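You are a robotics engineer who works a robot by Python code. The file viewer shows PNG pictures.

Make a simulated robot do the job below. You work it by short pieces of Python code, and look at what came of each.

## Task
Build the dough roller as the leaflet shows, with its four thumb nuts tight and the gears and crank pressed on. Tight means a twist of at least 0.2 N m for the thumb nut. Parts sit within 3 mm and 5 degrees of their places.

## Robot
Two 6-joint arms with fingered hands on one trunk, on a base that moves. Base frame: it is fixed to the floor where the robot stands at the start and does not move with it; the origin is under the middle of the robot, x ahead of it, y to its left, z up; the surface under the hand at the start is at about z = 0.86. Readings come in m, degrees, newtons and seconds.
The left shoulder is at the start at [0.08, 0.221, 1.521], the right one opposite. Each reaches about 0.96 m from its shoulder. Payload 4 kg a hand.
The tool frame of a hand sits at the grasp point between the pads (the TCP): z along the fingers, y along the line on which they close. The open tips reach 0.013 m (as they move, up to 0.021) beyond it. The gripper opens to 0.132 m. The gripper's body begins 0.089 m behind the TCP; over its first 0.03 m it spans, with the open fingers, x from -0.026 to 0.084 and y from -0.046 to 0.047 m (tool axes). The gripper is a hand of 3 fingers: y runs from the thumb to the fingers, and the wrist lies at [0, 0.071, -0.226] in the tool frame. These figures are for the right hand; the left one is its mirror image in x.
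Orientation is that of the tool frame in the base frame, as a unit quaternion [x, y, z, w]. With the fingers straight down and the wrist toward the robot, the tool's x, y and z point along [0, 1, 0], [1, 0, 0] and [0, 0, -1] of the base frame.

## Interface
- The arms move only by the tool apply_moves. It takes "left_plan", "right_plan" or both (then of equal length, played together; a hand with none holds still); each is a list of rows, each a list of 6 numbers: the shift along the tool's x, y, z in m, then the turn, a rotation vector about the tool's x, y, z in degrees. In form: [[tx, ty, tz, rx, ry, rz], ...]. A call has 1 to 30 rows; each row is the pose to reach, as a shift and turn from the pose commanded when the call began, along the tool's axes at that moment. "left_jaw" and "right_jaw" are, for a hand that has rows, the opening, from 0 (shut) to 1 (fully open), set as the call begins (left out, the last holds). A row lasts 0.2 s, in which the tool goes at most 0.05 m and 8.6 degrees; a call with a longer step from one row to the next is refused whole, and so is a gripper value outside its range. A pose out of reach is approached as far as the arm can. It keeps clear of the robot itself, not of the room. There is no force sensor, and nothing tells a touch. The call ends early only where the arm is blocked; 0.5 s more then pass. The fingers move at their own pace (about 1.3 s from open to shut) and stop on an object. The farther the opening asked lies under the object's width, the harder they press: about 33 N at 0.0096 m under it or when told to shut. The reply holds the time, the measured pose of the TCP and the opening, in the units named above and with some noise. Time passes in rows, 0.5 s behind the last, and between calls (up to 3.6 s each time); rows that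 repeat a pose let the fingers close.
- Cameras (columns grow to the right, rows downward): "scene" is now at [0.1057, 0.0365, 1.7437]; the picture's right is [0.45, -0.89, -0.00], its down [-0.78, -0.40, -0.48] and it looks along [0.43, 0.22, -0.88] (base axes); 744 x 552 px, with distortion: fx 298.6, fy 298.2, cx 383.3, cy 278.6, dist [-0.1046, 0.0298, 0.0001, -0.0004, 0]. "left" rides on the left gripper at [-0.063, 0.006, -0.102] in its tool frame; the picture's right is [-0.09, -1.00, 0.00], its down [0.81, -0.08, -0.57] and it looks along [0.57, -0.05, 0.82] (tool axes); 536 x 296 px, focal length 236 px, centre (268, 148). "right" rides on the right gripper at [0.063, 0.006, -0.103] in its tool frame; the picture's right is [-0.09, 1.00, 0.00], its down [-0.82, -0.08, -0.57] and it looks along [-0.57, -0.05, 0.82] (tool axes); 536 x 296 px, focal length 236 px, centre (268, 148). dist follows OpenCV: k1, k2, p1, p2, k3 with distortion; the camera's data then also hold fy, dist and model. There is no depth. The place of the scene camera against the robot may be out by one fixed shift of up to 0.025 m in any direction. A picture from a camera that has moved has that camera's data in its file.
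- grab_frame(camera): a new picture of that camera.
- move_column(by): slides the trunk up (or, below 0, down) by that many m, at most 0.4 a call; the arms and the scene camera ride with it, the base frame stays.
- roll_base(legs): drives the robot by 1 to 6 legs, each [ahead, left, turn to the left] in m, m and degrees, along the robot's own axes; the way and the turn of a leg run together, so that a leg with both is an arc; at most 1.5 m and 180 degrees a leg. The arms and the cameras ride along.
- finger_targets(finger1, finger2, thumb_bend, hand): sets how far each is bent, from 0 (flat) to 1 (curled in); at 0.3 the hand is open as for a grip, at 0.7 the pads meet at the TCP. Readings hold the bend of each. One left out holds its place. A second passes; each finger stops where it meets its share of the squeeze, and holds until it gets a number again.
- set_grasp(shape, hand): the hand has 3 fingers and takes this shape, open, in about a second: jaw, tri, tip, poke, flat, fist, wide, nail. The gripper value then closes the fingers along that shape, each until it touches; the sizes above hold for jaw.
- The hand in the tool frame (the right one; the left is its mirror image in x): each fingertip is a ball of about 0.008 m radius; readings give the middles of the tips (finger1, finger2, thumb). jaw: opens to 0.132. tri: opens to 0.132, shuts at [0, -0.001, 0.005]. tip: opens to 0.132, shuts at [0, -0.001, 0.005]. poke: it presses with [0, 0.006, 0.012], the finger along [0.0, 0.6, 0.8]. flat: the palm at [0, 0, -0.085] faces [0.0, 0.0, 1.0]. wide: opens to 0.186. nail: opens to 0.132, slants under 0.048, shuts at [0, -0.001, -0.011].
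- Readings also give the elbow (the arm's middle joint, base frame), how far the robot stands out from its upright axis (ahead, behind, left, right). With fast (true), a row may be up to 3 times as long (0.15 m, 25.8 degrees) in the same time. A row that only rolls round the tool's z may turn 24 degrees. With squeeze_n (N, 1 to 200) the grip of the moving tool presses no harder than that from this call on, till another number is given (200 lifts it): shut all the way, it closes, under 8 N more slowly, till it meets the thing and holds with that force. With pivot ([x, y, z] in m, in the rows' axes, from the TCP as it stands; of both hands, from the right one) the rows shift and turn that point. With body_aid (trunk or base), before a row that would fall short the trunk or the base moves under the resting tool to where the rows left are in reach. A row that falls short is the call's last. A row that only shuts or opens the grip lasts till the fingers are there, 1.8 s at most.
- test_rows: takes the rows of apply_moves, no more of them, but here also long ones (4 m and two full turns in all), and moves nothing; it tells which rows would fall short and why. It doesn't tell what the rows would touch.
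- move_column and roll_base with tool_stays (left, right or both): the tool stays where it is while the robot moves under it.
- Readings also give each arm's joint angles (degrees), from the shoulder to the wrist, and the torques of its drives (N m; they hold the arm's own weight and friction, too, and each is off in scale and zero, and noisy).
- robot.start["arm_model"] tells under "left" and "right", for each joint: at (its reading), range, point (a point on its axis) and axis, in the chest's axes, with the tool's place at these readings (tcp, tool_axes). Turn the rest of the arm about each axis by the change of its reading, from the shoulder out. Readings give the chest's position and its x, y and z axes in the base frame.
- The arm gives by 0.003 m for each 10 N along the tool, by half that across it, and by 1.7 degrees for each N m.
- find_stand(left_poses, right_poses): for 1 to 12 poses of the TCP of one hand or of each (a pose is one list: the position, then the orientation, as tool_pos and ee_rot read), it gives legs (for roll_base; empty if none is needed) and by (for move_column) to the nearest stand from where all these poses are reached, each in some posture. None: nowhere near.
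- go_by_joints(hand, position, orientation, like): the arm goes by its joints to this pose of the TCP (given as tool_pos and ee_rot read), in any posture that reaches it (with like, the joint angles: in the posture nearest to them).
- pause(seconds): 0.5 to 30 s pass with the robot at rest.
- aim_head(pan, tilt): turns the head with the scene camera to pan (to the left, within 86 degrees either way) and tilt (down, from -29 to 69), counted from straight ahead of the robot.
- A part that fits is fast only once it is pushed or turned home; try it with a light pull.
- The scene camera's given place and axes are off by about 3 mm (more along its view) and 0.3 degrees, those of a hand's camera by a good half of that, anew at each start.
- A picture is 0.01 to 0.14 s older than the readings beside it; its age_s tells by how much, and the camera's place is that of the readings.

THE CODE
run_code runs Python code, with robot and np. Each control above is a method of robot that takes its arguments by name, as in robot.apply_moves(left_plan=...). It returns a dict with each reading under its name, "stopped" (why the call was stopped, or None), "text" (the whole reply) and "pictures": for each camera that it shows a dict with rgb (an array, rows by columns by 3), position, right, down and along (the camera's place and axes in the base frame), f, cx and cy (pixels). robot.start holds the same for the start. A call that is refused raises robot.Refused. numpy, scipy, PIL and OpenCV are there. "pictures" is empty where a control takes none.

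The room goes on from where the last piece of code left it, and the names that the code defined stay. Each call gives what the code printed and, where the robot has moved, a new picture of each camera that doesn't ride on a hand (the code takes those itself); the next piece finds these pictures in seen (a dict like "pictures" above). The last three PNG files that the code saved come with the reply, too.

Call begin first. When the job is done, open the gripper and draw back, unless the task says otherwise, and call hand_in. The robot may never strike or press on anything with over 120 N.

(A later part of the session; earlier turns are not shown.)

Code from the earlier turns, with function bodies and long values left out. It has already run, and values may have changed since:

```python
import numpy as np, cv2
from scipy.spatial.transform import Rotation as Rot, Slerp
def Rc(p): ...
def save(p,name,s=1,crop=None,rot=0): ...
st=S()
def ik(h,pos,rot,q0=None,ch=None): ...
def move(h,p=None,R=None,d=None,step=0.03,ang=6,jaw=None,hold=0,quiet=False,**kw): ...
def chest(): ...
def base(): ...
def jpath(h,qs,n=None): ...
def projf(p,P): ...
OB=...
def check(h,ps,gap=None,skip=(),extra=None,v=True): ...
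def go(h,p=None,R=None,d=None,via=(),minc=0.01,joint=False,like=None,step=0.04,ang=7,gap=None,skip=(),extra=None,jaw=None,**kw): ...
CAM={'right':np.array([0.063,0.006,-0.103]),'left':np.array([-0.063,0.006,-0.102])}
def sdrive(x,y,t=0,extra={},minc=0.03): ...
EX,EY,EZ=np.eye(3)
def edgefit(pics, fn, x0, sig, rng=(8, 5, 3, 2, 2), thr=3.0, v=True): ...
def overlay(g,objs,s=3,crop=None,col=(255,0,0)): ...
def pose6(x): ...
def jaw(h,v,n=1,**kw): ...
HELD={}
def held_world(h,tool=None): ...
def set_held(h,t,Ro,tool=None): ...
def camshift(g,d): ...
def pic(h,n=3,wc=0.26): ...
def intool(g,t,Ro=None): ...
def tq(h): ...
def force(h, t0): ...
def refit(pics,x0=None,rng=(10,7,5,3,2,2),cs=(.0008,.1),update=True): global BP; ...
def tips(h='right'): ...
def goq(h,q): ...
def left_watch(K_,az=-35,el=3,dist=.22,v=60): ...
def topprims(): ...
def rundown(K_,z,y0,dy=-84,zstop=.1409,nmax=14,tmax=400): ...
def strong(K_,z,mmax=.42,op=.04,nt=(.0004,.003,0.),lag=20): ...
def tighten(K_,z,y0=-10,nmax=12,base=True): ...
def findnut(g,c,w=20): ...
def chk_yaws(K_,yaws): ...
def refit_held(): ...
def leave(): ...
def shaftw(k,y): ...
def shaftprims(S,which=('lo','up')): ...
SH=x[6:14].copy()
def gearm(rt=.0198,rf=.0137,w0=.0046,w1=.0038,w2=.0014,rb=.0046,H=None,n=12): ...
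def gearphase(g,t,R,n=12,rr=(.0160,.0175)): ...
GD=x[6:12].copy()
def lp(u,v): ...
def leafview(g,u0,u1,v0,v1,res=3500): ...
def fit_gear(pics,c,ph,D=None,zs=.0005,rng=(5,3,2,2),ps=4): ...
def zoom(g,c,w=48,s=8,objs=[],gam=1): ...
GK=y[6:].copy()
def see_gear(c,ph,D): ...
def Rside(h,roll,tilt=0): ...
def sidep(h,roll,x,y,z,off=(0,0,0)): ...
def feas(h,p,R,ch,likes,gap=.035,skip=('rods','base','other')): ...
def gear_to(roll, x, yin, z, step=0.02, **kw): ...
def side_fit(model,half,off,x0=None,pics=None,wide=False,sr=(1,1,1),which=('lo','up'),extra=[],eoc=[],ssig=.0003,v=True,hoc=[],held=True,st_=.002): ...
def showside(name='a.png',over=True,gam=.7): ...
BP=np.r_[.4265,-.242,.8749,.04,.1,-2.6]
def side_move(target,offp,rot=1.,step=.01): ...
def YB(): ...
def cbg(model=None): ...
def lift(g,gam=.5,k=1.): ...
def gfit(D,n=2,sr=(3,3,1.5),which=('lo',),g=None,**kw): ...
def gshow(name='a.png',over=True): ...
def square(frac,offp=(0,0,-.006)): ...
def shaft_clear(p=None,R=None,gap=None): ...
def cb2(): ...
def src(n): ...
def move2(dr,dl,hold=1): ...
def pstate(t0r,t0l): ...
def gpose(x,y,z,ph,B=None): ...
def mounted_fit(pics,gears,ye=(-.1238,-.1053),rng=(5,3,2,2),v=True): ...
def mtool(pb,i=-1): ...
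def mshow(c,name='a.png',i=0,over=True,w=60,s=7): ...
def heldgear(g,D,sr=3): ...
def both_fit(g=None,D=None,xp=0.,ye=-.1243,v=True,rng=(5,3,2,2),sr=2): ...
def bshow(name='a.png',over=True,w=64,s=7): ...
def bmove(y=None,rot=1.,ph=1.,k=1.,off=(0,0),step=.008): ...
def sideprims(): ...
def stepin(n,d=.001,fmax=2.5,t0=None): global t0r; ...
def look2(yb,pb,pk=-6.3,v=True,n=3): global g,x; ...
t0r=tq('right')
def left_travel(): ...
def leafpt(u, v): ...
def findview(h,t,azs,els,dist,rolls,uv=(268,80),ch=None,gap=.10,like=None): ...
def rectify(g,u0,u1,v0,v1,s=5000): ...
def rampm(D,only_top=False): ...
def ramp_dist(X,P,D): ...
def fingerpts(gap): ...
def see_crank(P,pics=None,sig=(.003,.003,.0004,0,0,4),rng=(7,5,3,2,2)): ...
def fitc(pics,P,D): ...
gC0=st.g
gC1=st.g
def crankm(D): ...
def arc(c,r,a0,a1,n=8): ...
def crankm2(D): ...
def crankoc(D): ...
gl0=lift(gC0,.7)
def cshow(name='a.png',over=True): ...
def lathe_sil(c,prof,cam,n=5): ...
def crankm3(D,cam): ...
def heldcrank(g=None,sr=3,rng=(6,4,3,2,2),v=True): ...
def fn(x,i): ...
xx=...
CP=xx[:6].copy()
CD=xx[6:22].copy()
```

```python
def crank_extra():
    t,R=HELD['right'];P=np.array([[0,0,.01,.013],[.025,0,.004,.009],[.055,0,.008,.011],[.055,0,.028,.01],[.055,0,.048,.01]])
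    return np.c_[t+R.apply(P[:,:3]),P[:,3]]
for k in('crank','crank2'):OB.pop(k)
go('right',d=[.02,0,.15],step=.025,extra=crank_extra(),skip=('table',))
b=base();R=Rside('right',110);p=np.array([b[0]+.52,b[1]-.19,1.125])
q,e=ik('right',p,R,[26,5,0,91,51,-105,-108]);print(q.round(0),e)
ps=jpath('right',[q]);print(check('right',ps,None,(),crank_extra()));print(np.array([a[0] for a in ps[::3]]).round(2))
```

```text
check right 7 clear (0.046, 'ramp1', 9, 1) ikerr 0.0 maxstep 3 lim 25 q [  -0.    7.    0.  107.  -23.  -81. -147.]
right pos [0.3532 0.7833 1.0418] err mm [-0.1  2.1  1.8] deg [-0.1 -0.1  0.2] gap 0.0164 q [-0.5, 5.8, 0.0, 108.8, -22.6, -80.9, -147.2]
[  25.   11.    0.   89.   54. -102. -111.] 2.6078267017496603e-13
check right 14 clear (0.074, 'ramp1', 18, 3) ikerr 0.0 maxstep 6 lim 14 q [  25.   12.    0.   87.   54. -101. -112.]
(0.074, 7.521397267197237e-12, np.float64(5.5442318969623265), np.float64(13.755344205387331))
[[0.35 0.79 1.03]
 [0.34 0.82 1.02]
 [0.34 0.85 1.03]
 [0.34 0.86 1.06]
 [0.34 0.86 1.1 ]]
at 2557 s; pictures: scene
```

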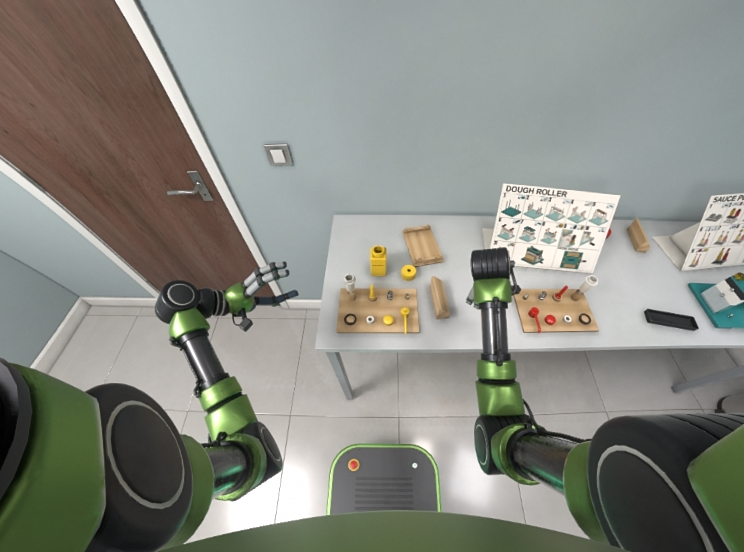

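```python
go('right',p,R,joint=True,like=q,extra=crank_extra())
t_,R_=heldcrank()
assert abs(t_[2]-.0147)<.003
ex={'right':crank_extra()}
sdrive(-.1,.4,extra=ex);heldcrank()
sdrive(-.045,-.275,extra=ex);heldcrank();cshow();print(chest()[0])
```

```text
check right 15 clear (0.074, 'ramp1', 18, 3) ikerr 0.0 maxstep 6 lim 13 q [  25.   11.    0.   89.   54. -102. -111.]
right pos [0.3322 0.854  1.1262] err mm [-0.2  3.2  1.2] deg [-0.3  0.1 -0. ] gap 0.0164 q [25.2, 10.7, 0.0, 90.1, 53.7, -102.1, -110.8]
mouth in tool [-0.8  1.6 13.8] grip [-0.3  2.   2.9] axis [2.2 2.1] alpha -31.4 inl 0.81 n 147
drive clear (0.068, 'rpump2', 22, 'right')
base [-0.0993  0.402  -0.3   ]
mouth in tool [-1.   1.2 14. ] grip [-0.5  1.6  3.1] axis [2.5 2.5] alpha -31.3 inl 0.77 n 150
drive clear (0.051, 'rods', 22, 'right')
base [-0.0425 -0.2644  0.6   ]
mouth in tool [-0.4  1.3 13.3] grip [-0.3  1.2  2.3] axis [ 0.9 -0.5] alpha -31.6 inl 0.79 n 146
[-0.0367 -0.2678  1.5289]
at 2569 s; pictures: scene, a.png
```

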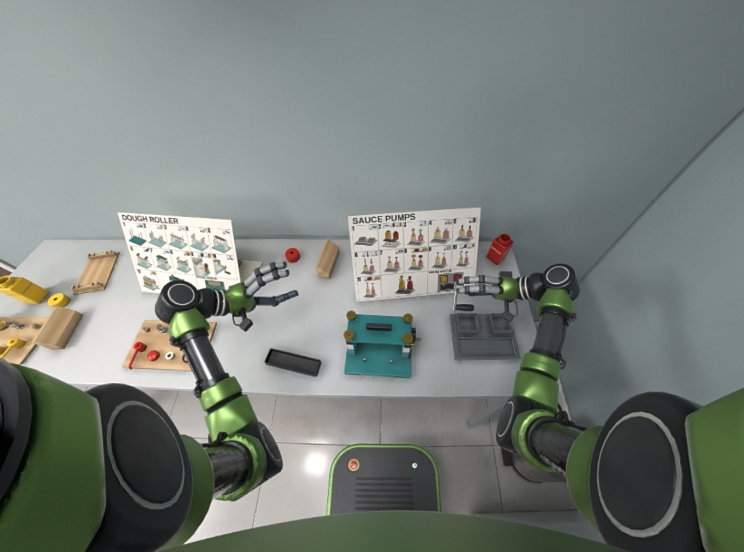

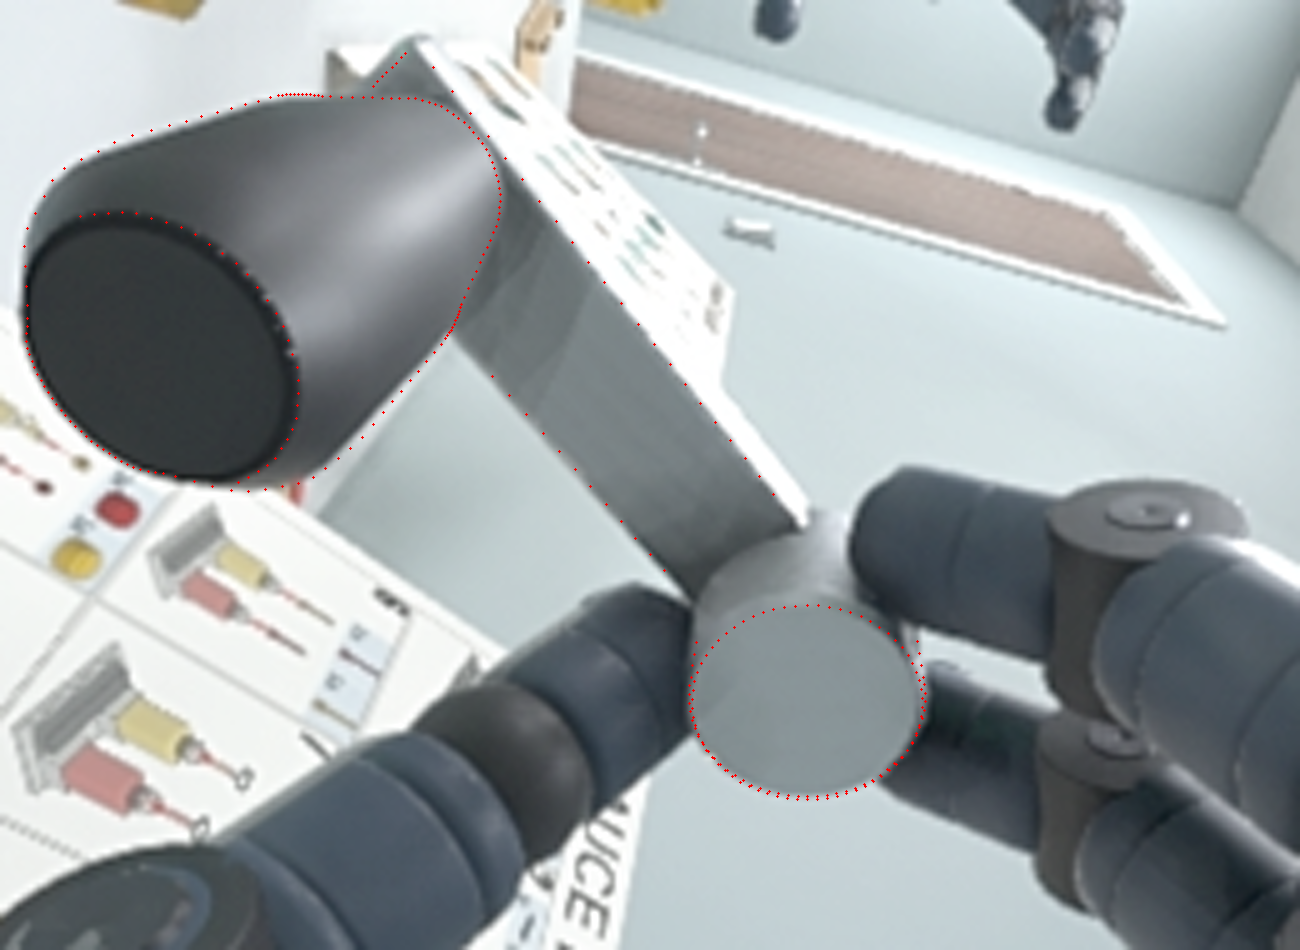

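```python
p,R=sidep('left',95,0,.16,.088)
go('left',p,R,via=[(p+[0,.03,.10],R)],jaw=.04,gap=.05,squeeze_n=20)
p1,R1=sidep('right',110,0,-.165,.066,HELD['right'][0])
go('right',p1,R1,via=[(p1+[0,-.02,.06],R1)],skip=('rods',),minc=.008,step=.03,extra=crank_extra())
move('right',hold=1,quiet=True)
heldcrank();g=st.g
def crankmask(g):
    t,R=held_world('right',g['tool']);m=np.zeros((296,536),np.uint8)
    for P in ([[0,0,z,.0125] for z in(0,.02)],[[0,0,.003,.009],[.058,0,.003,.011]],[[.055,0,z,.0105] for z in(.005,.03,.052)]):
        X=np.vstack([np.array(q[:3])+q[3]*np.c_[np.cos(a),np.sin(a),0*a] for q in P for a in [np.linspace(0,6.3,16)]])
        cv2.fillConvexPoly(m,cv2.convexHull(projf(g,t+R.apply(X)).astype(np.int32)),1)
    return cv2.dilate(m,np.ones((5,5),np.uint8))
g['mask']=crankmask(g);gl=pic('left',4);refit([g,gl]);save(g,'a.png',3)
```

```text
check left 7 clear (0.018, 'drip', 22, 6) ikerr 0.0 maxstep 8 lim 4 q [  25.   14.    0.   58.   45.  -95. -125.]
left pos [ 0.4337 -0.0812  0.9625] err mm [ 1.1  1.  -0.5] deg [ 0.  -0.3 -0.1] gap 0.0049 q [25.1, 13.4, 0.0, 59.3, 45.0, -95.8, -125.2]
check right 8 clear (0.008, 'tray', 22, 7) ikerr 0.0 maxstep 5 lim 15 q [  25.    5.    0.   65.   53.  -83. -135.]
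right pos [ 0.4199 -0.4195  0.9394] err mm [0.3 0.7 0. ] deg [-0.   0.1  0.1] gap 0.0174 q [25.2, 4.7, 0.0, 65.8, 52.8, -83.5, -134.9]
mouth in tool [-0.5  1.3 13.5] grip [-0.3  1.4  2.5] axis [1.5 0.6] alpha -31.3 inl 0.80 n 146
fit n 194 median px 0.20 inl 0.72
base [ 0.4272 -0.2414  0.8749  0.04    0.1    -2.3175] moved [ 0.9  0.5 -0.1] [[-0.8, -1.7, -0.7], [0.7, 1.7, -0.5]]
at 2574 s; pictures: scene, a.png
```

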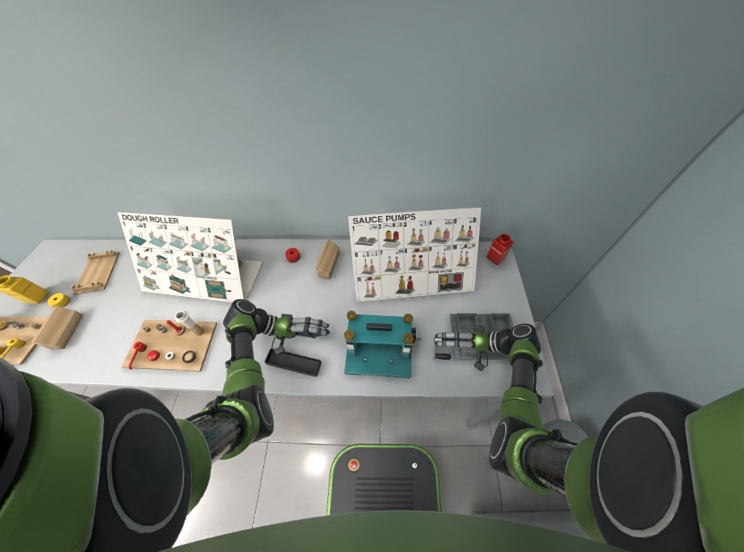

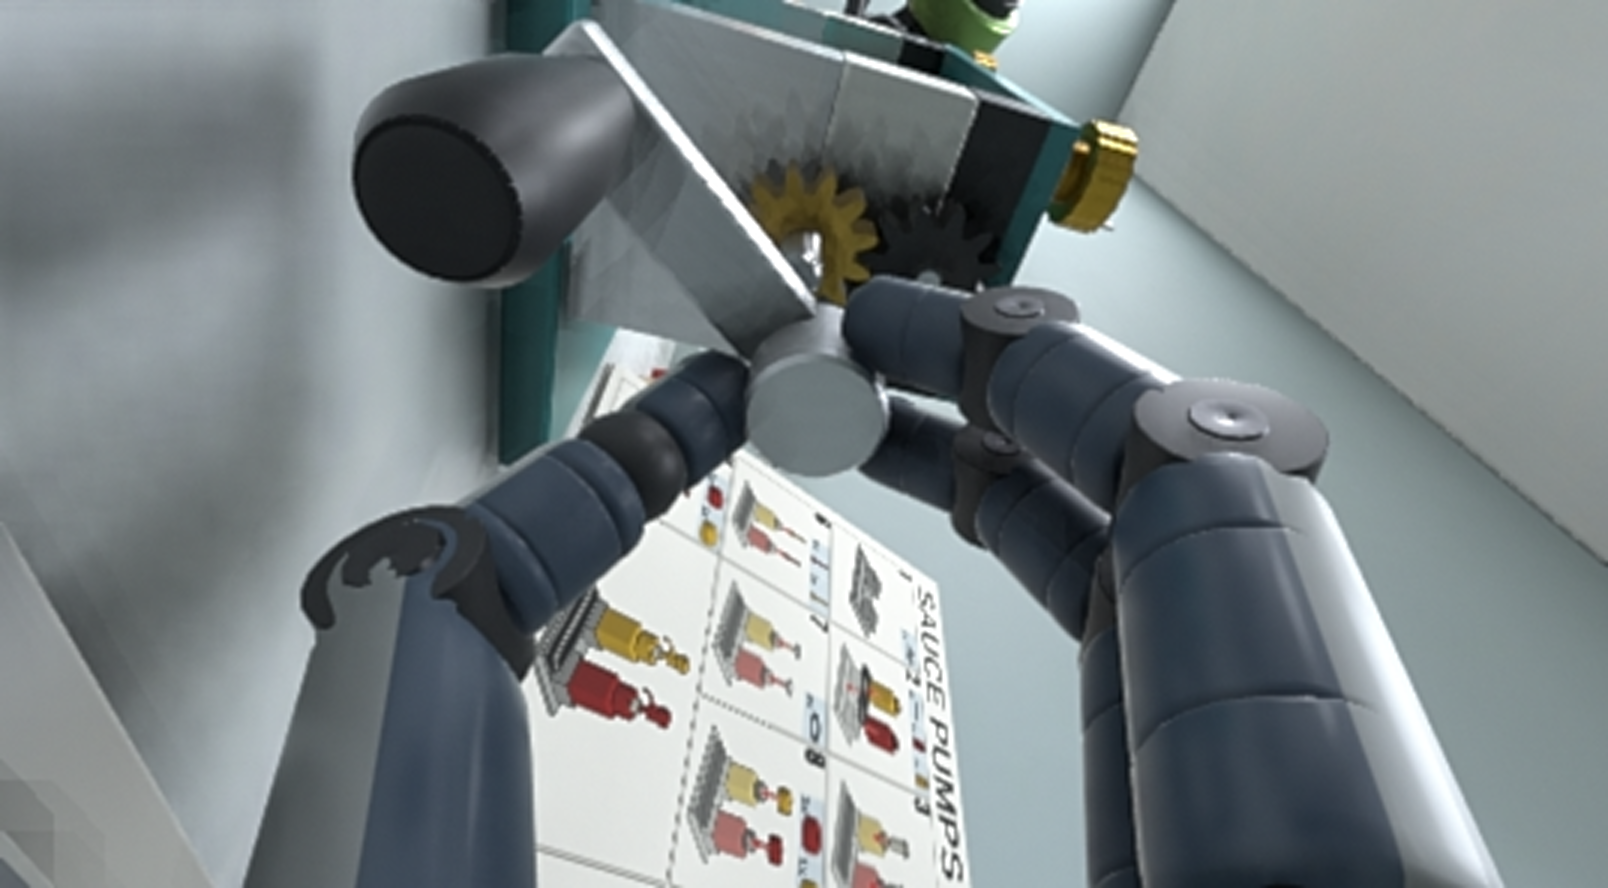

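```python
open('h50.py','w').write('''
def crank_rel(n=4,rng=(5,3,2,2),g=None):
    g=g or pic('right',n);t,Rh=heldcrank(g,v=False);st.cf=st.fit;gl=lift(g,.6);gl['mask']=crankmask(g)
    x=mounted_fit([gl],[(GK,1,-.1038,st.phk),(GD,0,-.1038,st.phb)],rng=rng,v=False,ysig=.0005)
    gc=camshift(gl,x[9:15]);B=st.mf['B'];RB,tB=pose6(B);p,R=g['tool']
    Q=Rot.from_matrix(Rc(gc).T)*Rot.from_matrix(Rc(gl).T).inv();R2=Q*R;p2=gc['position']+Q.apply(p-gl['position'])
    gr=t+Rh.apply([0,0,.011]);ray=gr-CAM['right'];tc=t+ray*(0-gr[0])/ray[0]*.6
    m=RB.inv().apply(p2+R2.apply(tc)-tB);Rb=RB.inv()*R2*Rh;ax=Rb.apply(EZ);u=Rb.apply([1,0,0])
    st.bf=dict(B=B,tc=tc-[0,0,.012],inner=m,ax=ax,dph=0.)
    print('mouth-axis',((m-[SH[0],0,SH[1]])*1e3).round(2),'tilt X,Z',np.degrees(ax[[0,2]]).round(1),'arm %.0f'%(np.degrees(np.arctan2(u[2],u[0]))%360),'| tool',(t*1e3).round(1),np.degrees(Rh.apply(EZ)[:2]).round(1),'| dB',(x[:3]*[1e3,1e3,1]).round(1),'ph',x[[6,8]].round(1),'inl %.2f %d'%(np.mean(np.abs(st.fit['r'])<.7),len(st.fit['r'])))
    return m
''');exec(open('h50.py').read())
s=src('mounted_fit') or open('h44.py').read()
s=open('h44.py').read().replace("rng=(5,3,2,2),v=True):","rng=(5,3,2,2),v=True,ysig=.002):").replace("[.002,4]*n","[ysig,4]*n")
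open('h44.py','w').write(s);exec(s)
st.phk=-6;st.phb=-9.7
crank_rel(g=g,rng=(8,5,3,2,2));mshow([0,-.104,.07],w=70,s=6)
bmove(y=-.142,rot=.8);crank_rel();mshow([0,-.104,.07],'b.png',w=70,s=6)
```

```text
Traceback (most recent call last):
  File "code259", line 17, in <module>
    crank_rel(g=g,rng=(8,5,3,2,2));mshow([0,-.104,.07],w=70,s=6)
    ~~~~~~~~~^^^^^^^^^^^^^^^^^^^^^
ValueError: need at least one array to concatenate
at 2574 s; pictures: none, as the robot has not moved
```

```python
g.pop('mask')
crank_rel(g=g,rng=(8,5,3,2,2));mshow([0,-.104,.07],w=70,s=6)
assert np.abs(st.bf['inner'][[0,2]]-SH[:2]).max()<.008
bmove(y=-.142,rot=.8);crank_rel();mshow([0,-.104,.07],'b.png',w=70,s=6)
```

```text
mouth-axis [  -0.19 -166.77    2.67] tilt X,Z [-1.3  0.3] arm 231 | tool [-0.5  1.3 13.5] [1.5 0.6] | dB [-0.8  1.5  0. ] ph [-5.  -9.2] inl 0.79 283
mouth-axis [  -0.03 -140.95   -0.47] tilt X,Z [-0.1 -0.3] arm 231 | tool [-0.4  1.5 13.5] [1.4 0.5] | dB [-0.9  0.3  0. ] ph [-4.4 -9.1] inl 0.79 188
at 2576 s; pictures: scene, a.png, b.png
```

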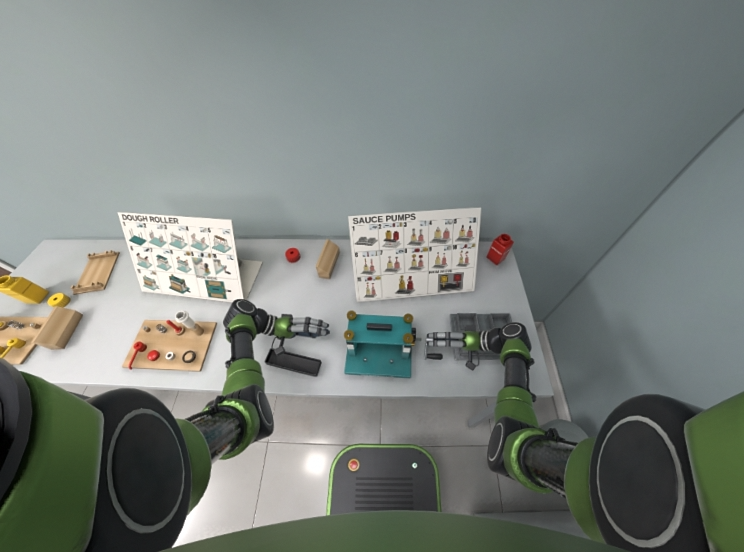

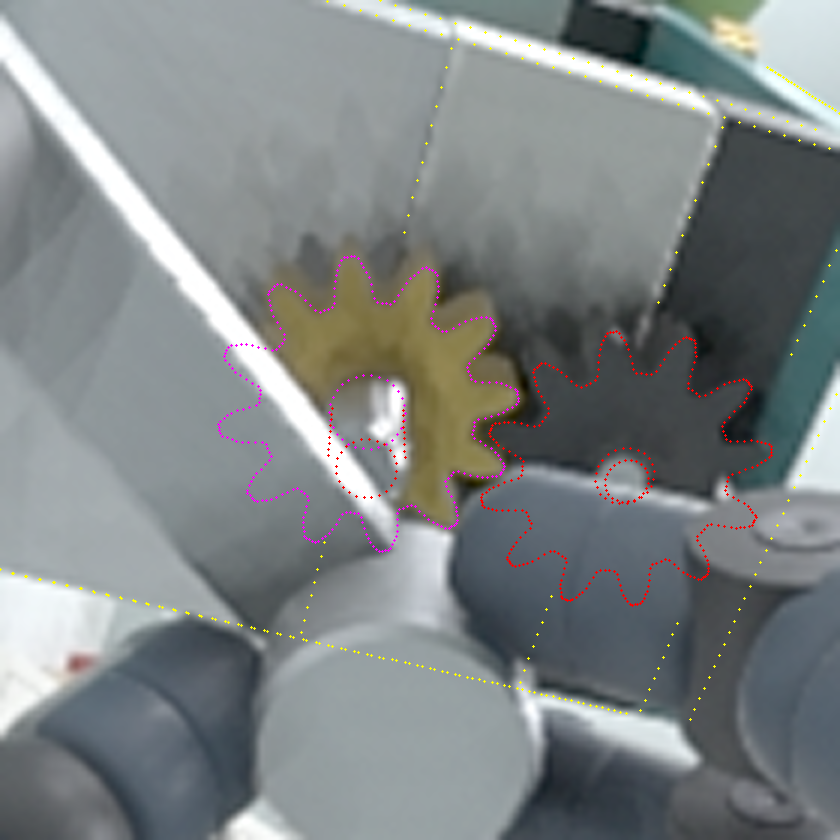

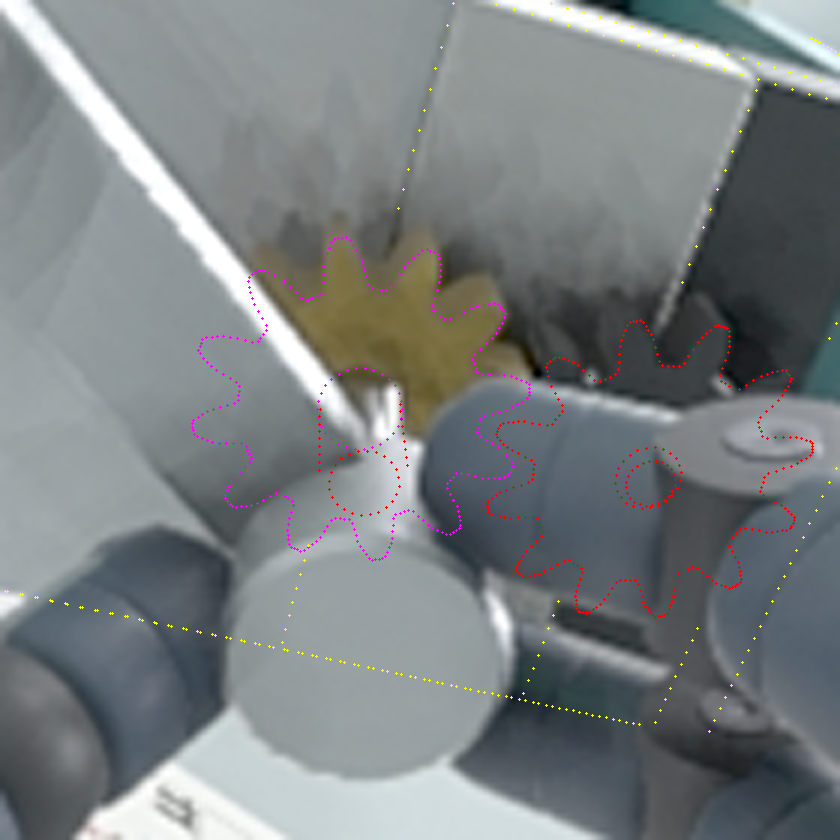

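```python
bmove(y=-.133,rot=0,k=.7);crank_rel()
bmove(y=-.128,rot=0,k=.7);crank_rel()
def cstep(n,d=.001,fmax=3,t0=None):
    global t0r
    for i in range(n):
        move('right',d=YB()*d,hold=1,quiet=True)
        if t0 is None: t0=t0r=tq('right')
        F=pose6(BP)[0].inv().apply(force('right',t0));print('F',F.round(1),end=' ');crank_rel(2)
        if -F[1]>fmax or np.degrees(np.abs(st.bf['ax'][[0,2]]).max())>3.5:print('stop');break
if np.abs(st.bf['inner'][[0,2]]-SH[:2]).max()<.0008: cstep(8)
mshow([0,-.104,.07],'b.png',w=70,s=6)
```

```text
mouth-axis [   0.33 -133.33    0.08] tilt X,Z [ 0.1 -0.4] arm 231 | tool [-0.4  1.5 13.6] [1.4 0.4] | dB [-0.8  1.1 -0.1] ph [-4.1 -8.8] inl 0.78 158
mouth-axis [   0.04 -128.16    0.82] tilt X,Z [ 0.1 -0.4] arm 231 | tool [-0.4  1.5 13.6] [1.3 0.4] | dB [-0.5  1.   0. ] ph [ -5.  -11.3] inl 0.83 135
at 2577 s; pictures: scene, b.png
```

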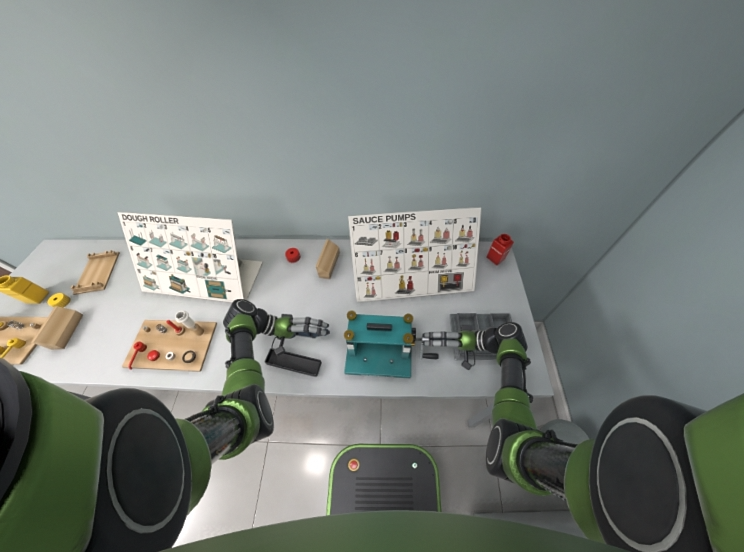

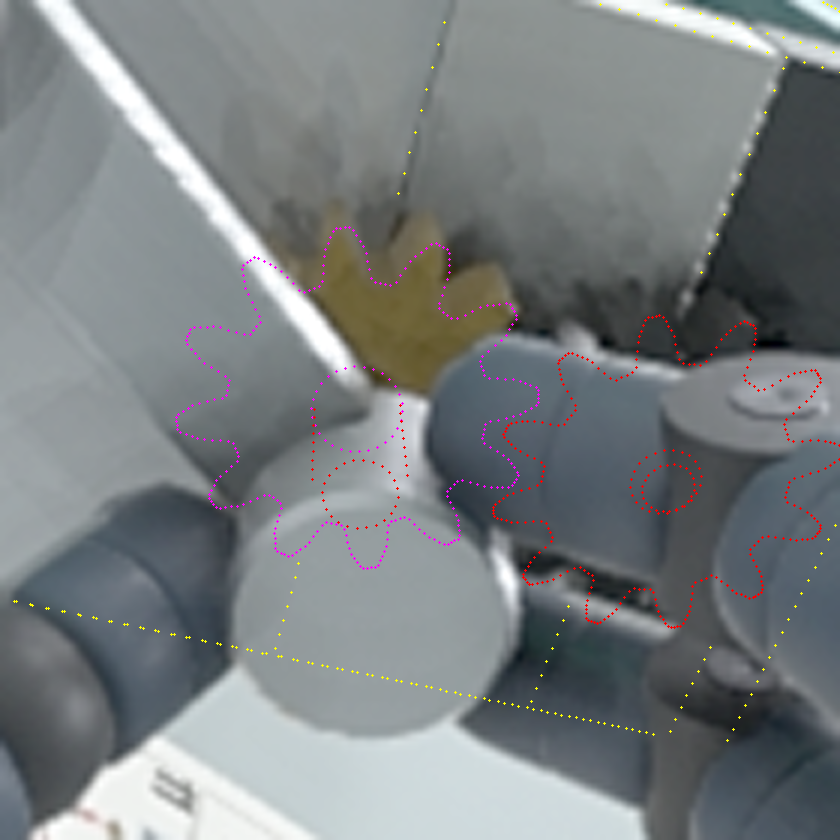

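```python
s=open('h44.py').read().replace("ysig=.002):","ysig=.002,psig=4):").replace("[ysig,4]*n","[ysig,psig]*n");open('h44.py','w').write(s);exec(s)
s=open('h50.py').read().replace("ysig=.0005)","ysig=.0004,psig=.3)");open('h50.py','w').write(s);exec(s)
st.phk=-4.6;st.phb=-9.1
crank_rel(g=st.g,rng=(3,2,2));crank_rel(rng=(3,2,2))
bmove(y=-.127,rot=0,k=.7);crank_rel(rng=(3,2,2))
if np.abs(st.bf['inner'][[0,2]]-SH[:2]).max()<.0007: cstep(7)
mshow([0,-.104,.07],'b.png',w=70,s=6)
```

```text
mouth-axis [   0.37 -128.93    0.55] tilt X,Z [ 0.9 -0.3] arm 231 | tool [-0.4  1.5 13.6] [1.3 0.4] | dB [ 0.9  1.7 -0.9] ph [-4.6 -9.1] inl 0.59 127
mouth-axis [   0.27 -128.94    0.55] tilt X,Z [ 0.9 -0.3] arm 231 | tool [-0.4  1.5 13.6] [1.3 0.4] | dB [ 0.8  1.7 -0.8] ph [-4.6 -9.1] inl 0.58 126
mouth-axis [  -0.17 -126.03    0.05] tilt X,Z [-0.  -0.4] arm 231 | tool [-0.4  1.5 13.5] [1.4 0.4] | dB [-0.3  0.8  0. ] ph [-4.6 -9.1] inl 0.75 127
F [0. 0. 0.] mouth-axis [  -0.48 -125.81   -0.49] tilt X,Z [ 0.8 -0.3] arm 231 | tool [-0.4  1.5 13.5] [1.4 0.5] | dB [ 1.2  1.6 -0.9] ph [-4.6 -9.1] inl 0.53 109
F [ 0.  -0.5  0. ] mouth-axis [  -0.63 -125.74   -1.03] tilt X,Z [-0.1 -0.3] arm 231 | tool [-0.4  1.5 13.5] [1.3 0.5] | dB [0.1 1.9 0. ] ph [-4.6 -9.1] inl 0.73 128
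F [ 0.1 -0.2  0.1] mouth-axis [  -0.53 -121.81   -0.14] tilt X,Z [-0.4  1.4] arm 231 | tool [-0.3  1.8 13.4] [1.1 2.2] | dB [-0.8 -0.3  0.1] ph [-4.6 -9.1] inl 0.83 120
F [ 0.6  1.  -0.4] mouth-axis [  -0.67 -122.6     0.02] tilt X,Z [0.2 1.6] arm 232 | tool [-0.2  2.  13.2] [1.3 2.3] | dB [ 0.9  0.8 -0.8] ph [-4.6 -9.1] inl 0.51 105
F [ 0.1 -0.2 -0.1] mouth-axis [  -0.69 -121.18    0.19] tilt X,Z [-0.4  0.7] arm 232 | tool [-0.3  2.  13.4] [2.2 1.8] | dB [ 0.7  0.9 -0.9] ph [-4.6 -9.1] inl 0.53 101
F [-0.  -0.6  0. ] mouth-axis [  -0.77 -120.04    0.25] tilt X,Z [-0.4  0.7] arm 232 | tool [-0.3  1.9 13.4] [2.2 1.9] | dB [ 1.5  1.2 -0.9] ph [-4.6 -9.1] inl 0.58 99
F [ 0.1 -0.3  0.2] mouth-axis [  -0.82 -118.77   -0.04] tilt X,Z [-0.5  0.8] arm 232 | tool [-0.3  2.  13.3] [2.3 1.9] | dB [ 1.2  0.6 -0.9] ph [-4.6 -9.1] inl 0.58 98
at 2582 s; pictures: scene, b.png
```

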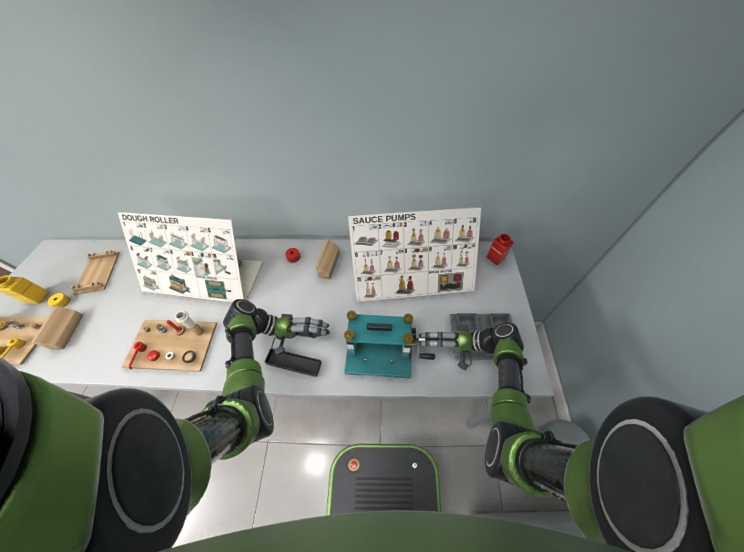

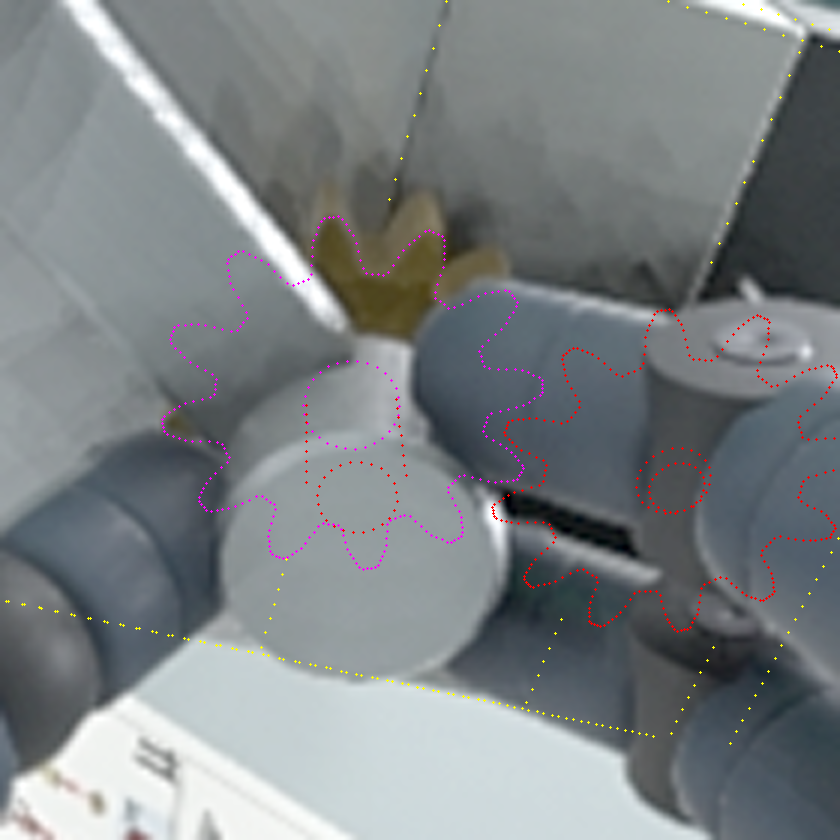

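```python
cstep(9,d=.0015,fmax=4,t0=t0r);print(tips())
mshow([0,-.104,.07],'b.png',w=70,s=6)
```

```text
F [ 0.2 -0.2 -0. ] mouth-axis [  -0.83 -116.71    0.55] tilt X,Z [-0.6  0.7] arm 232 | tool [-0.3  2.  13.3] [2.3 1.9] | dB [ 1.5  0.2 -0.8] ph [-4.6 -9.1] inl 0.56 95
F [ 0.2 -0.3 -0.2] mouth-axis [  -0.84 -116.57    0.18] tilt X,Z [-0.4  0.7] arm 232 | tool [-0.3  2.  13.3] [2.3 1.9] | dB [ 1.1  0.7 -1. ] ph [-4.6 -9.1] inl 0.58 95
F [ 0.7  0.2 -0.2] mouth-axis [  -0.27 -114.23   -0.01] tilt X,Z [-1.4  0.6] arm 231 | tool [-0.6  1.5 13.1] [2.3 1.9] | dB [-0.5  0.4 -0. ] ph [-4.6 -9. ] inl 0.79 109
F [ 0.2 -0.1 -0.1] mouth-axis [  -0.41 -112.74    0.33] tilt X,Z [-1.4  0.5] arm 231 | tool [-0.7  1.5 13.2] [2.3 1.8] | dB [-0.6 -0.2  0.1] ph [-4.6 -9. ] inl 0.84 109
F [ 1.   0.3 -0.2] mouth-axis [  -0.56 -111.33    0.47] tilt X,Z [-1.4  0.7] arm 232 | tool [-0.4  2.1 13.1] [2.3 1.9] | dB [-0.7  0.1 -0. ] ph [-4.6 -9. ] inl 0.86 105
F [ 0.2 -0.9 -0.1] mouth-axis [  -0.64 -110.25    0.84] tilt X,Z [-1.4  0.6] arm 232 | tool [-0.4  2.1 13. ] [2.4 1.8] | dB [-0.6  0.2 -0.1] ph [-4.6 -9.1] inl 0.87 103
F [ 1.1 -2.9 -1. ] mouth-axis [  -0.7  -110.      0.89] tilt X,Z [-1.1  1. ] arm 232 | tool [-0.2  2.  12.6] [1.9 2. ] | dB [-0.6  0.3 -0. ] ph [-4.6 -9. ] inl 0.84 109
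F [ 0.  -6.1 -0.6] mouth-axis [  -0.58 -110.      0.8 ] tilt X,Z [-0.8  1.1] arm 232 | tool [-0.2  2.  12.4] [1.6 2. ] | dB [-1.1  0.9  0.1] ph [-4.6 -9. ] inl 0.85 107
stop
[[12.0, 14.5, 6.0], [-12.4, 14.4, 5.2], [-0.6, -15.5, 2.6]]
at 2586 s; pictures: scene, b.png
```

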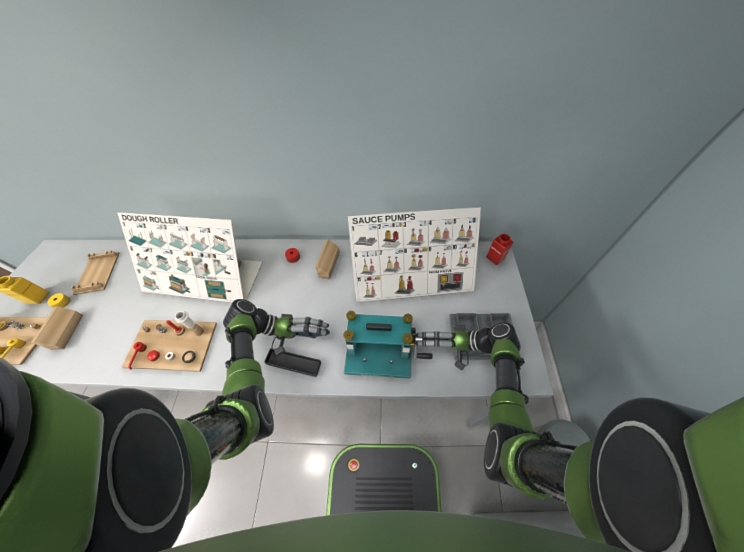

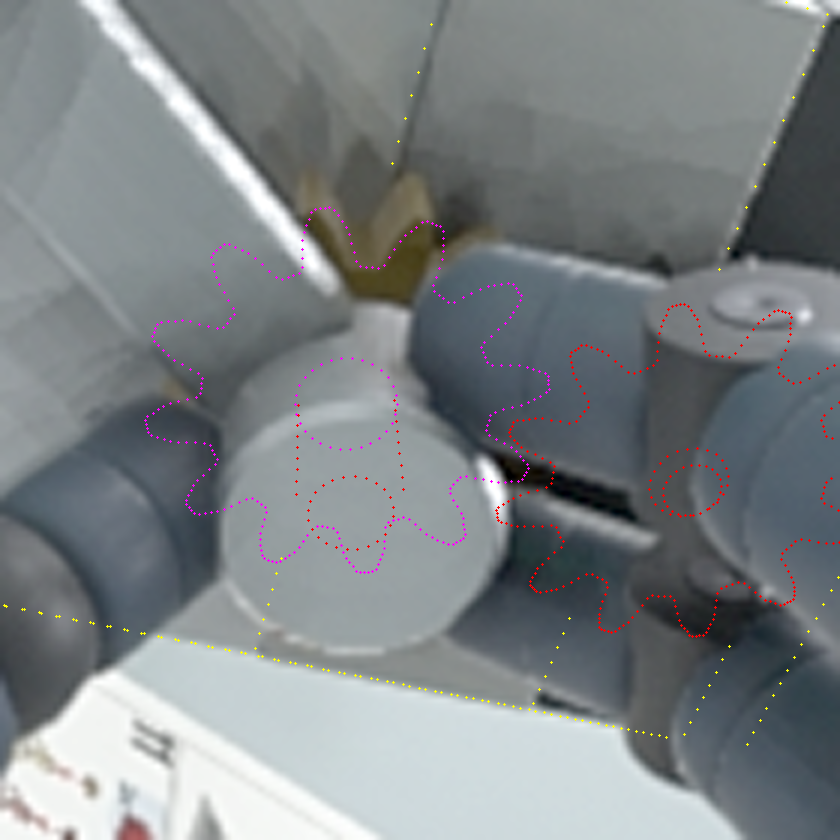

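```python
move('left',d=-YB()*.048,step=.012,hold=1)
move2(YB()*0,-YB()*.002);t0l=tq('left')
for i in range(14):
    o=pstate(t0r,t0l)
    if o[1][0][1]>3:break
    move2(YB()*0,-YB()*.002)
for i in range(6):
    move2(YB()*.0012,-YB()*.001)
    o=pstate(t0r,t0l);crank_rel(2,rng=(3,2,2))
    if -o[0][0][1]>22 or o[1][0][1]>26 or HELD['right'][0][2]<.0100:break
mshow([0,-.104,.07],'b.png',w=70,s=6);print(tips())
```

```text
left pos [ 0.4317 -0.1295  0.963 ] err mm [1.1 0.6 0. ] deg [ 0.2 -0.2 -0.1] gap 0.0052 q [19.2, 9.7, 0.0, 64.4, 47.0, -92.7, -120.3]
R F [ 0.4 -5.1 -0.7] y -108.7 [6.  5.2 2.6] | L F [0. 0. 0.] y 96.6 | span 205.3 gaps 0.0165 0.0052
R F [ 0.4 -5.9 -0.6] y -108.7 [6.  5.2 2.6] | L F [-0.1  0.2 -0.2] y 94.5 | span 203.1 gaps 0.0165 0.0052
R F [ 0.4 -5.5 -0.6] y -108.7 [6.  5.2 2.6] | L F [-0.1  0.8  0.1] y 91.4 | span 200.1 gaps 0.0165 0.0052
R F [ 0.4 -5.4 -0.7] y -108.7 [6.  5.2 2.6] | L F [-0.  -0.2 -0.3] y 90.0 | span 198.7 gaps 0.0165 0.0052
R F [ 0.9 -8.6  0.1] y -110.9 [4.1 5.6 4.1] | L F [ 0.4  2.1 -0.3] y 89.1 | span 200.0 gaps 0.0176 0.0054
R F [ 0.5 -6.7  0.1] y -109.2 [4.1 5.3 4.1] | L F [ 0.4  2.9 -1. ] y 89.1 | span 198.3 gaps 0.0167 0.0055
R F [ 0.9 -4.2 -0.8] y -108.6 [6.  5.5 2.9] | L F [ 0.7 10.1 -1.7] y 89.7 | span 198.2 gaps 0.0157 0.0039
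R F [ 0.9 -8.4 -1.2] y -108.6 [6.  4.8 4.2] | L F [-1.2 13.2 -0.2] y 88.8 | span 197.4 gaps 0.0171 0.0058
mouth-axis [  -0.39 -109.54   -0.15] tilt X,Z [0.6 1. ] arm 232 | tool [ 0.6  1.  10.9] [0.3 1.4] | dB [-0.7 -0.1 -0.1] ph [-4.6 -9. ] inl 0.84 114
R F [ -0.6 -10.8   2. ] y -108.1 [6.  4.8 4.2] | L F [ 1.  12.8 -1.5] y 88.8 | span 196.9 gaps 0.0171 0.0065
mouth-axis [  -0.2  -111.09   -0.9 ] tilt X,Z [0.1 1.2] arm 234 | tool [-0.2  1.  11.1] [1.5 2.1] | dB [ 1.2  1.6 -1. ] ph [-4.6 -9.1] inl 0.61 100
R F [  1.1 -10.    1.8] y -105.8 [6.  4.8 4.2] | L F [ 0.7 15.2 -1.8] y 89.1 | span 194.9 gaps 0.0171 0.0044
mouth-axis [  -0.31 -110.86   -0.68] tilt X,Z [0.2 1.2] arm 233 | tool [-0.1  1.1 10. ] [1.4 2. ] | dB [ 0.9  2.3 -0.9] ph [-4.6 -9.1] inl 0.61 98
[[11.6, 16.1, 6.0], [-11.5, 15.1, 4.8], [0.9, -18.0, 4.2]]
at 2594 s; pictures: scene, b.png
```

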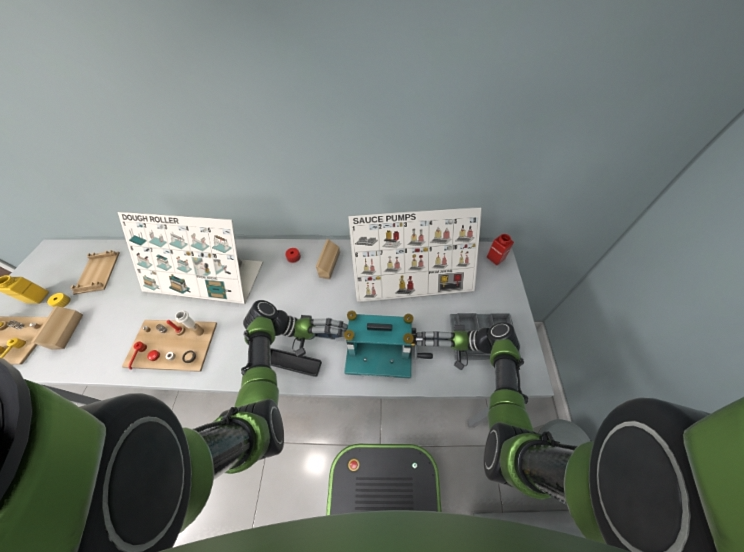

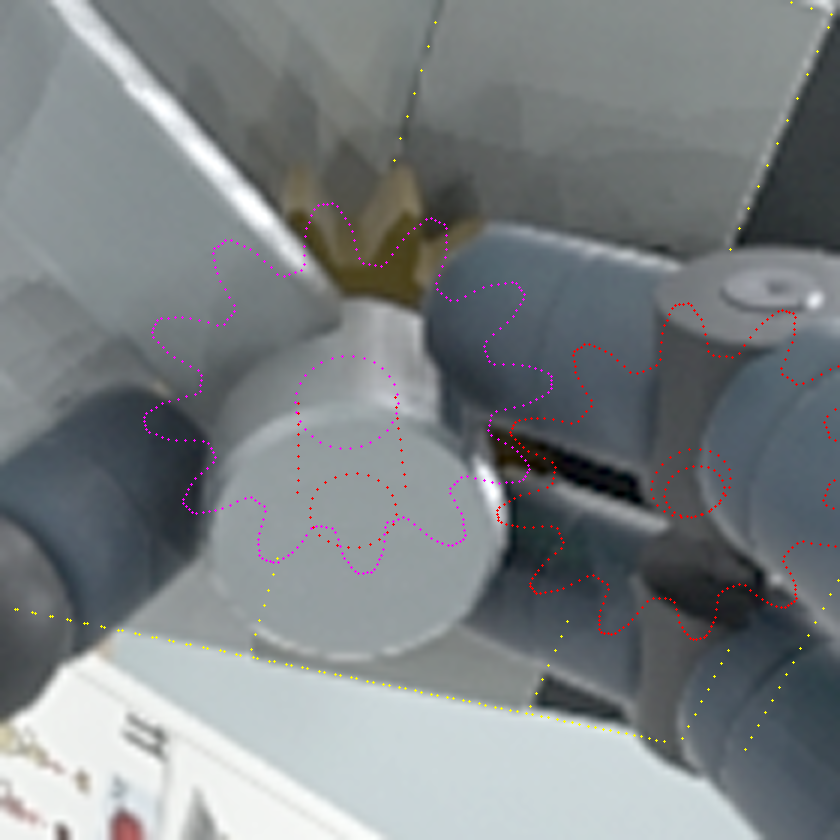

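```python
move2(-YB()*.003,YB()*.003);o=pstate(t0r,t0l)
p0,R0=st.cmd['right'];c=p0+R0.apply(HELD['right'][0]);Q=Rot.from_rotvec(-YB()*np.radians(14))
print(feas('right',c+Q.apply(p0-c),Q*R0,chest(),[st.r['right_joint angles']],gap=.035,skip=('rods','shaft','other')))
move('right',c+Q.apply(p0-c),Q*R0,ang=3,hold=1);o=pstate(t0r,t0l)
crank_rel(2)
jaw('right',.25,n=4);print(tips())
g=pic('right',3);save(g,'a.png',3)
```

```text
R F [ 1.7 -5.   1.3] y -105.4 [6.  5.1 4.2] | L F [-0.3  8.2 -1.1] y 89.1 | span 194.5 gaps 0.0168 0.0044
(27, [17, 1, 0, 67, 62, -71, -145], (0.012, 'pockets', 28))
right pos [ 0.4224 -0.3606  0.9368] err mm [0.2 0.1 0.1] deg [-0.  -0.   0.2] gap 0.0167 q [17.2, 0.8, 0.0, 68.2, 61.8, -71.3, -144.9]
R F [ 1.2 -2.8 -0.6] y -105.4 [6.  5.3 4.2] | L F [-1.4 10.   0.7] y 89.0 | span 194.4 gaps 0.0167 0.0056
mouth-axis [   0.34 -111.69   -2.3 ] tilt X,Z [0.5 1.2] arm 247 | tool [0.1 0.9 9.7] [1.5 2.3] | dB [ 2.   2.2 -1.6] ph [-4.6 -9.1] inl 0.76 95
[[12.0, 24.2, 4.8], [-12.1, 23.2, 4.8], [-0.7, -25.4, 4.0]]
at 2598 s; pictures: scene, a.png
```

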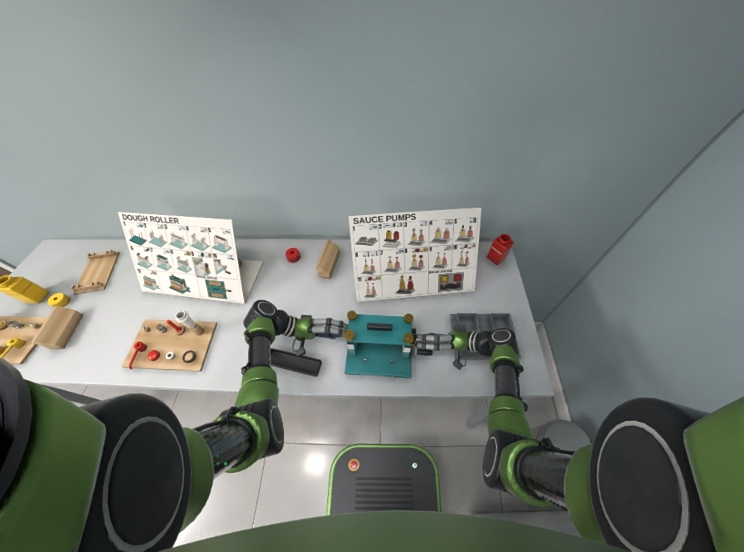

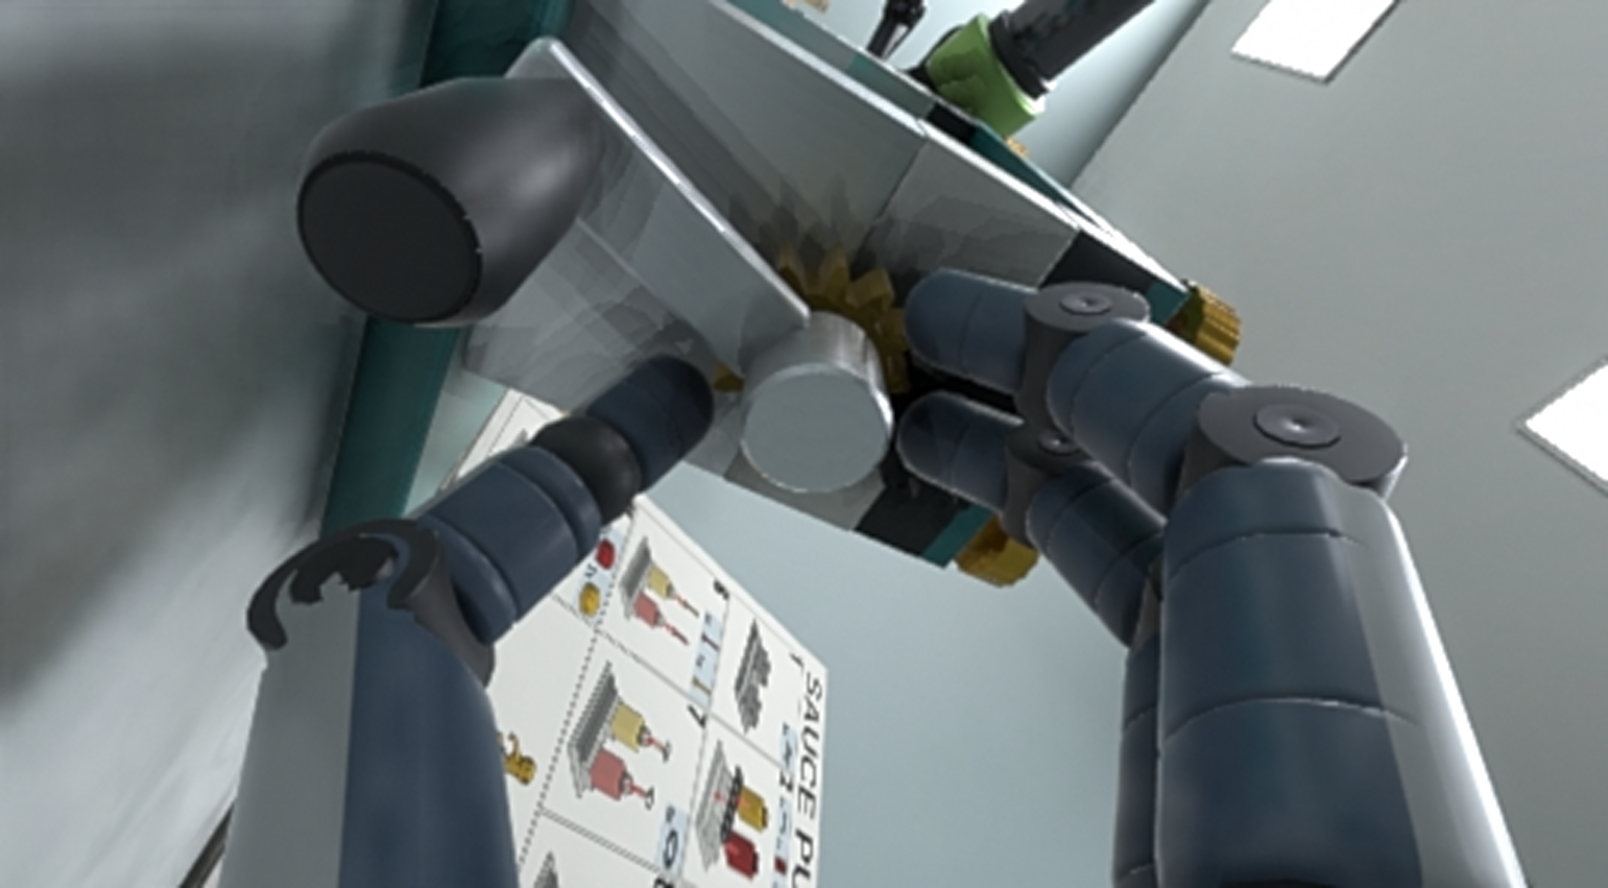

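```python
t_,R_=heldcrank(g);CW=held_world('right',g['tool']);hubend=CW[0]+CW[1].apply([0,0,CD[1]])
move('right',d=-YB()*.032,step=.008,hold=0,quiet=True)
R=Rside('right',110);p=hubend-R.apply([0,-.009,.024])
go('right',p,R,skip=('rods','shaft'),minc=.006,jaw=0.,squeeze_n=25,ang=5)
jaw('right',0.,n=2);print(tips())
def see_mounted_crank(g=None):
    global CW
    g=g or pic('right',3);set_held('right',*CW,g['tool']);t,R=heldcrank(g,v=False);CW=held_world('right',g['tool'])
    RB,tB=pose6(BP);u=(RB.inv()*CW[1]).apply([1,0,0]);ax=(RB.inv()*CW[1]).apply(EZ);he=t+R.apply([0,0,CD[1]])
    print('hub end in tool',(he*1e3).round(1),'mouth',(RB.inv().apply(CW[0]-tB)*1e3).round(1),'arm %.1f'%(np.degrees(np.arctan2(u[2],u[0]))%360),'tilt',np.degrees(ax[[0,2]]).round(1),'inl %.2f'%np.mean(np.abs(st.fit['r'])<.7));return he
he=see_mounted_crank();cshow()
```

```text
mouth in tool [0.2 1.  8.4] grip [ 0.5  1.4 -2.6] axis [1.7 2.3] alpha -35.2 inl 0.67 n 171
check right 3 clear (0.016, 'pockets', 28, 0) ikerr 0.0 maxstep 6 lim 30 q [  22.    2.    0.   69.   54.  -81. -132.]
right pos [ 0.4137 -0.3937  0.9468] err mm [-2.1  0.7  0.3] deg [-0.3  0.1  0.2] gap 0.0001 q [21.9, 1.8, 0.0, 70.3, 53.3, -81.8, -131.6]
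[[12.2, 2.6, 2.6], [-11.8, 1.9, 2.9], [0.8, -0.7, 0.3]]
hub end in tool [-1.3 -7.9 23. ] mouth [  -2.2 -110.3   64.1] arm 249.7 tilt [-1.1  1.7] inl 0.72
at 2602 s; pictures: scene, a.png
```

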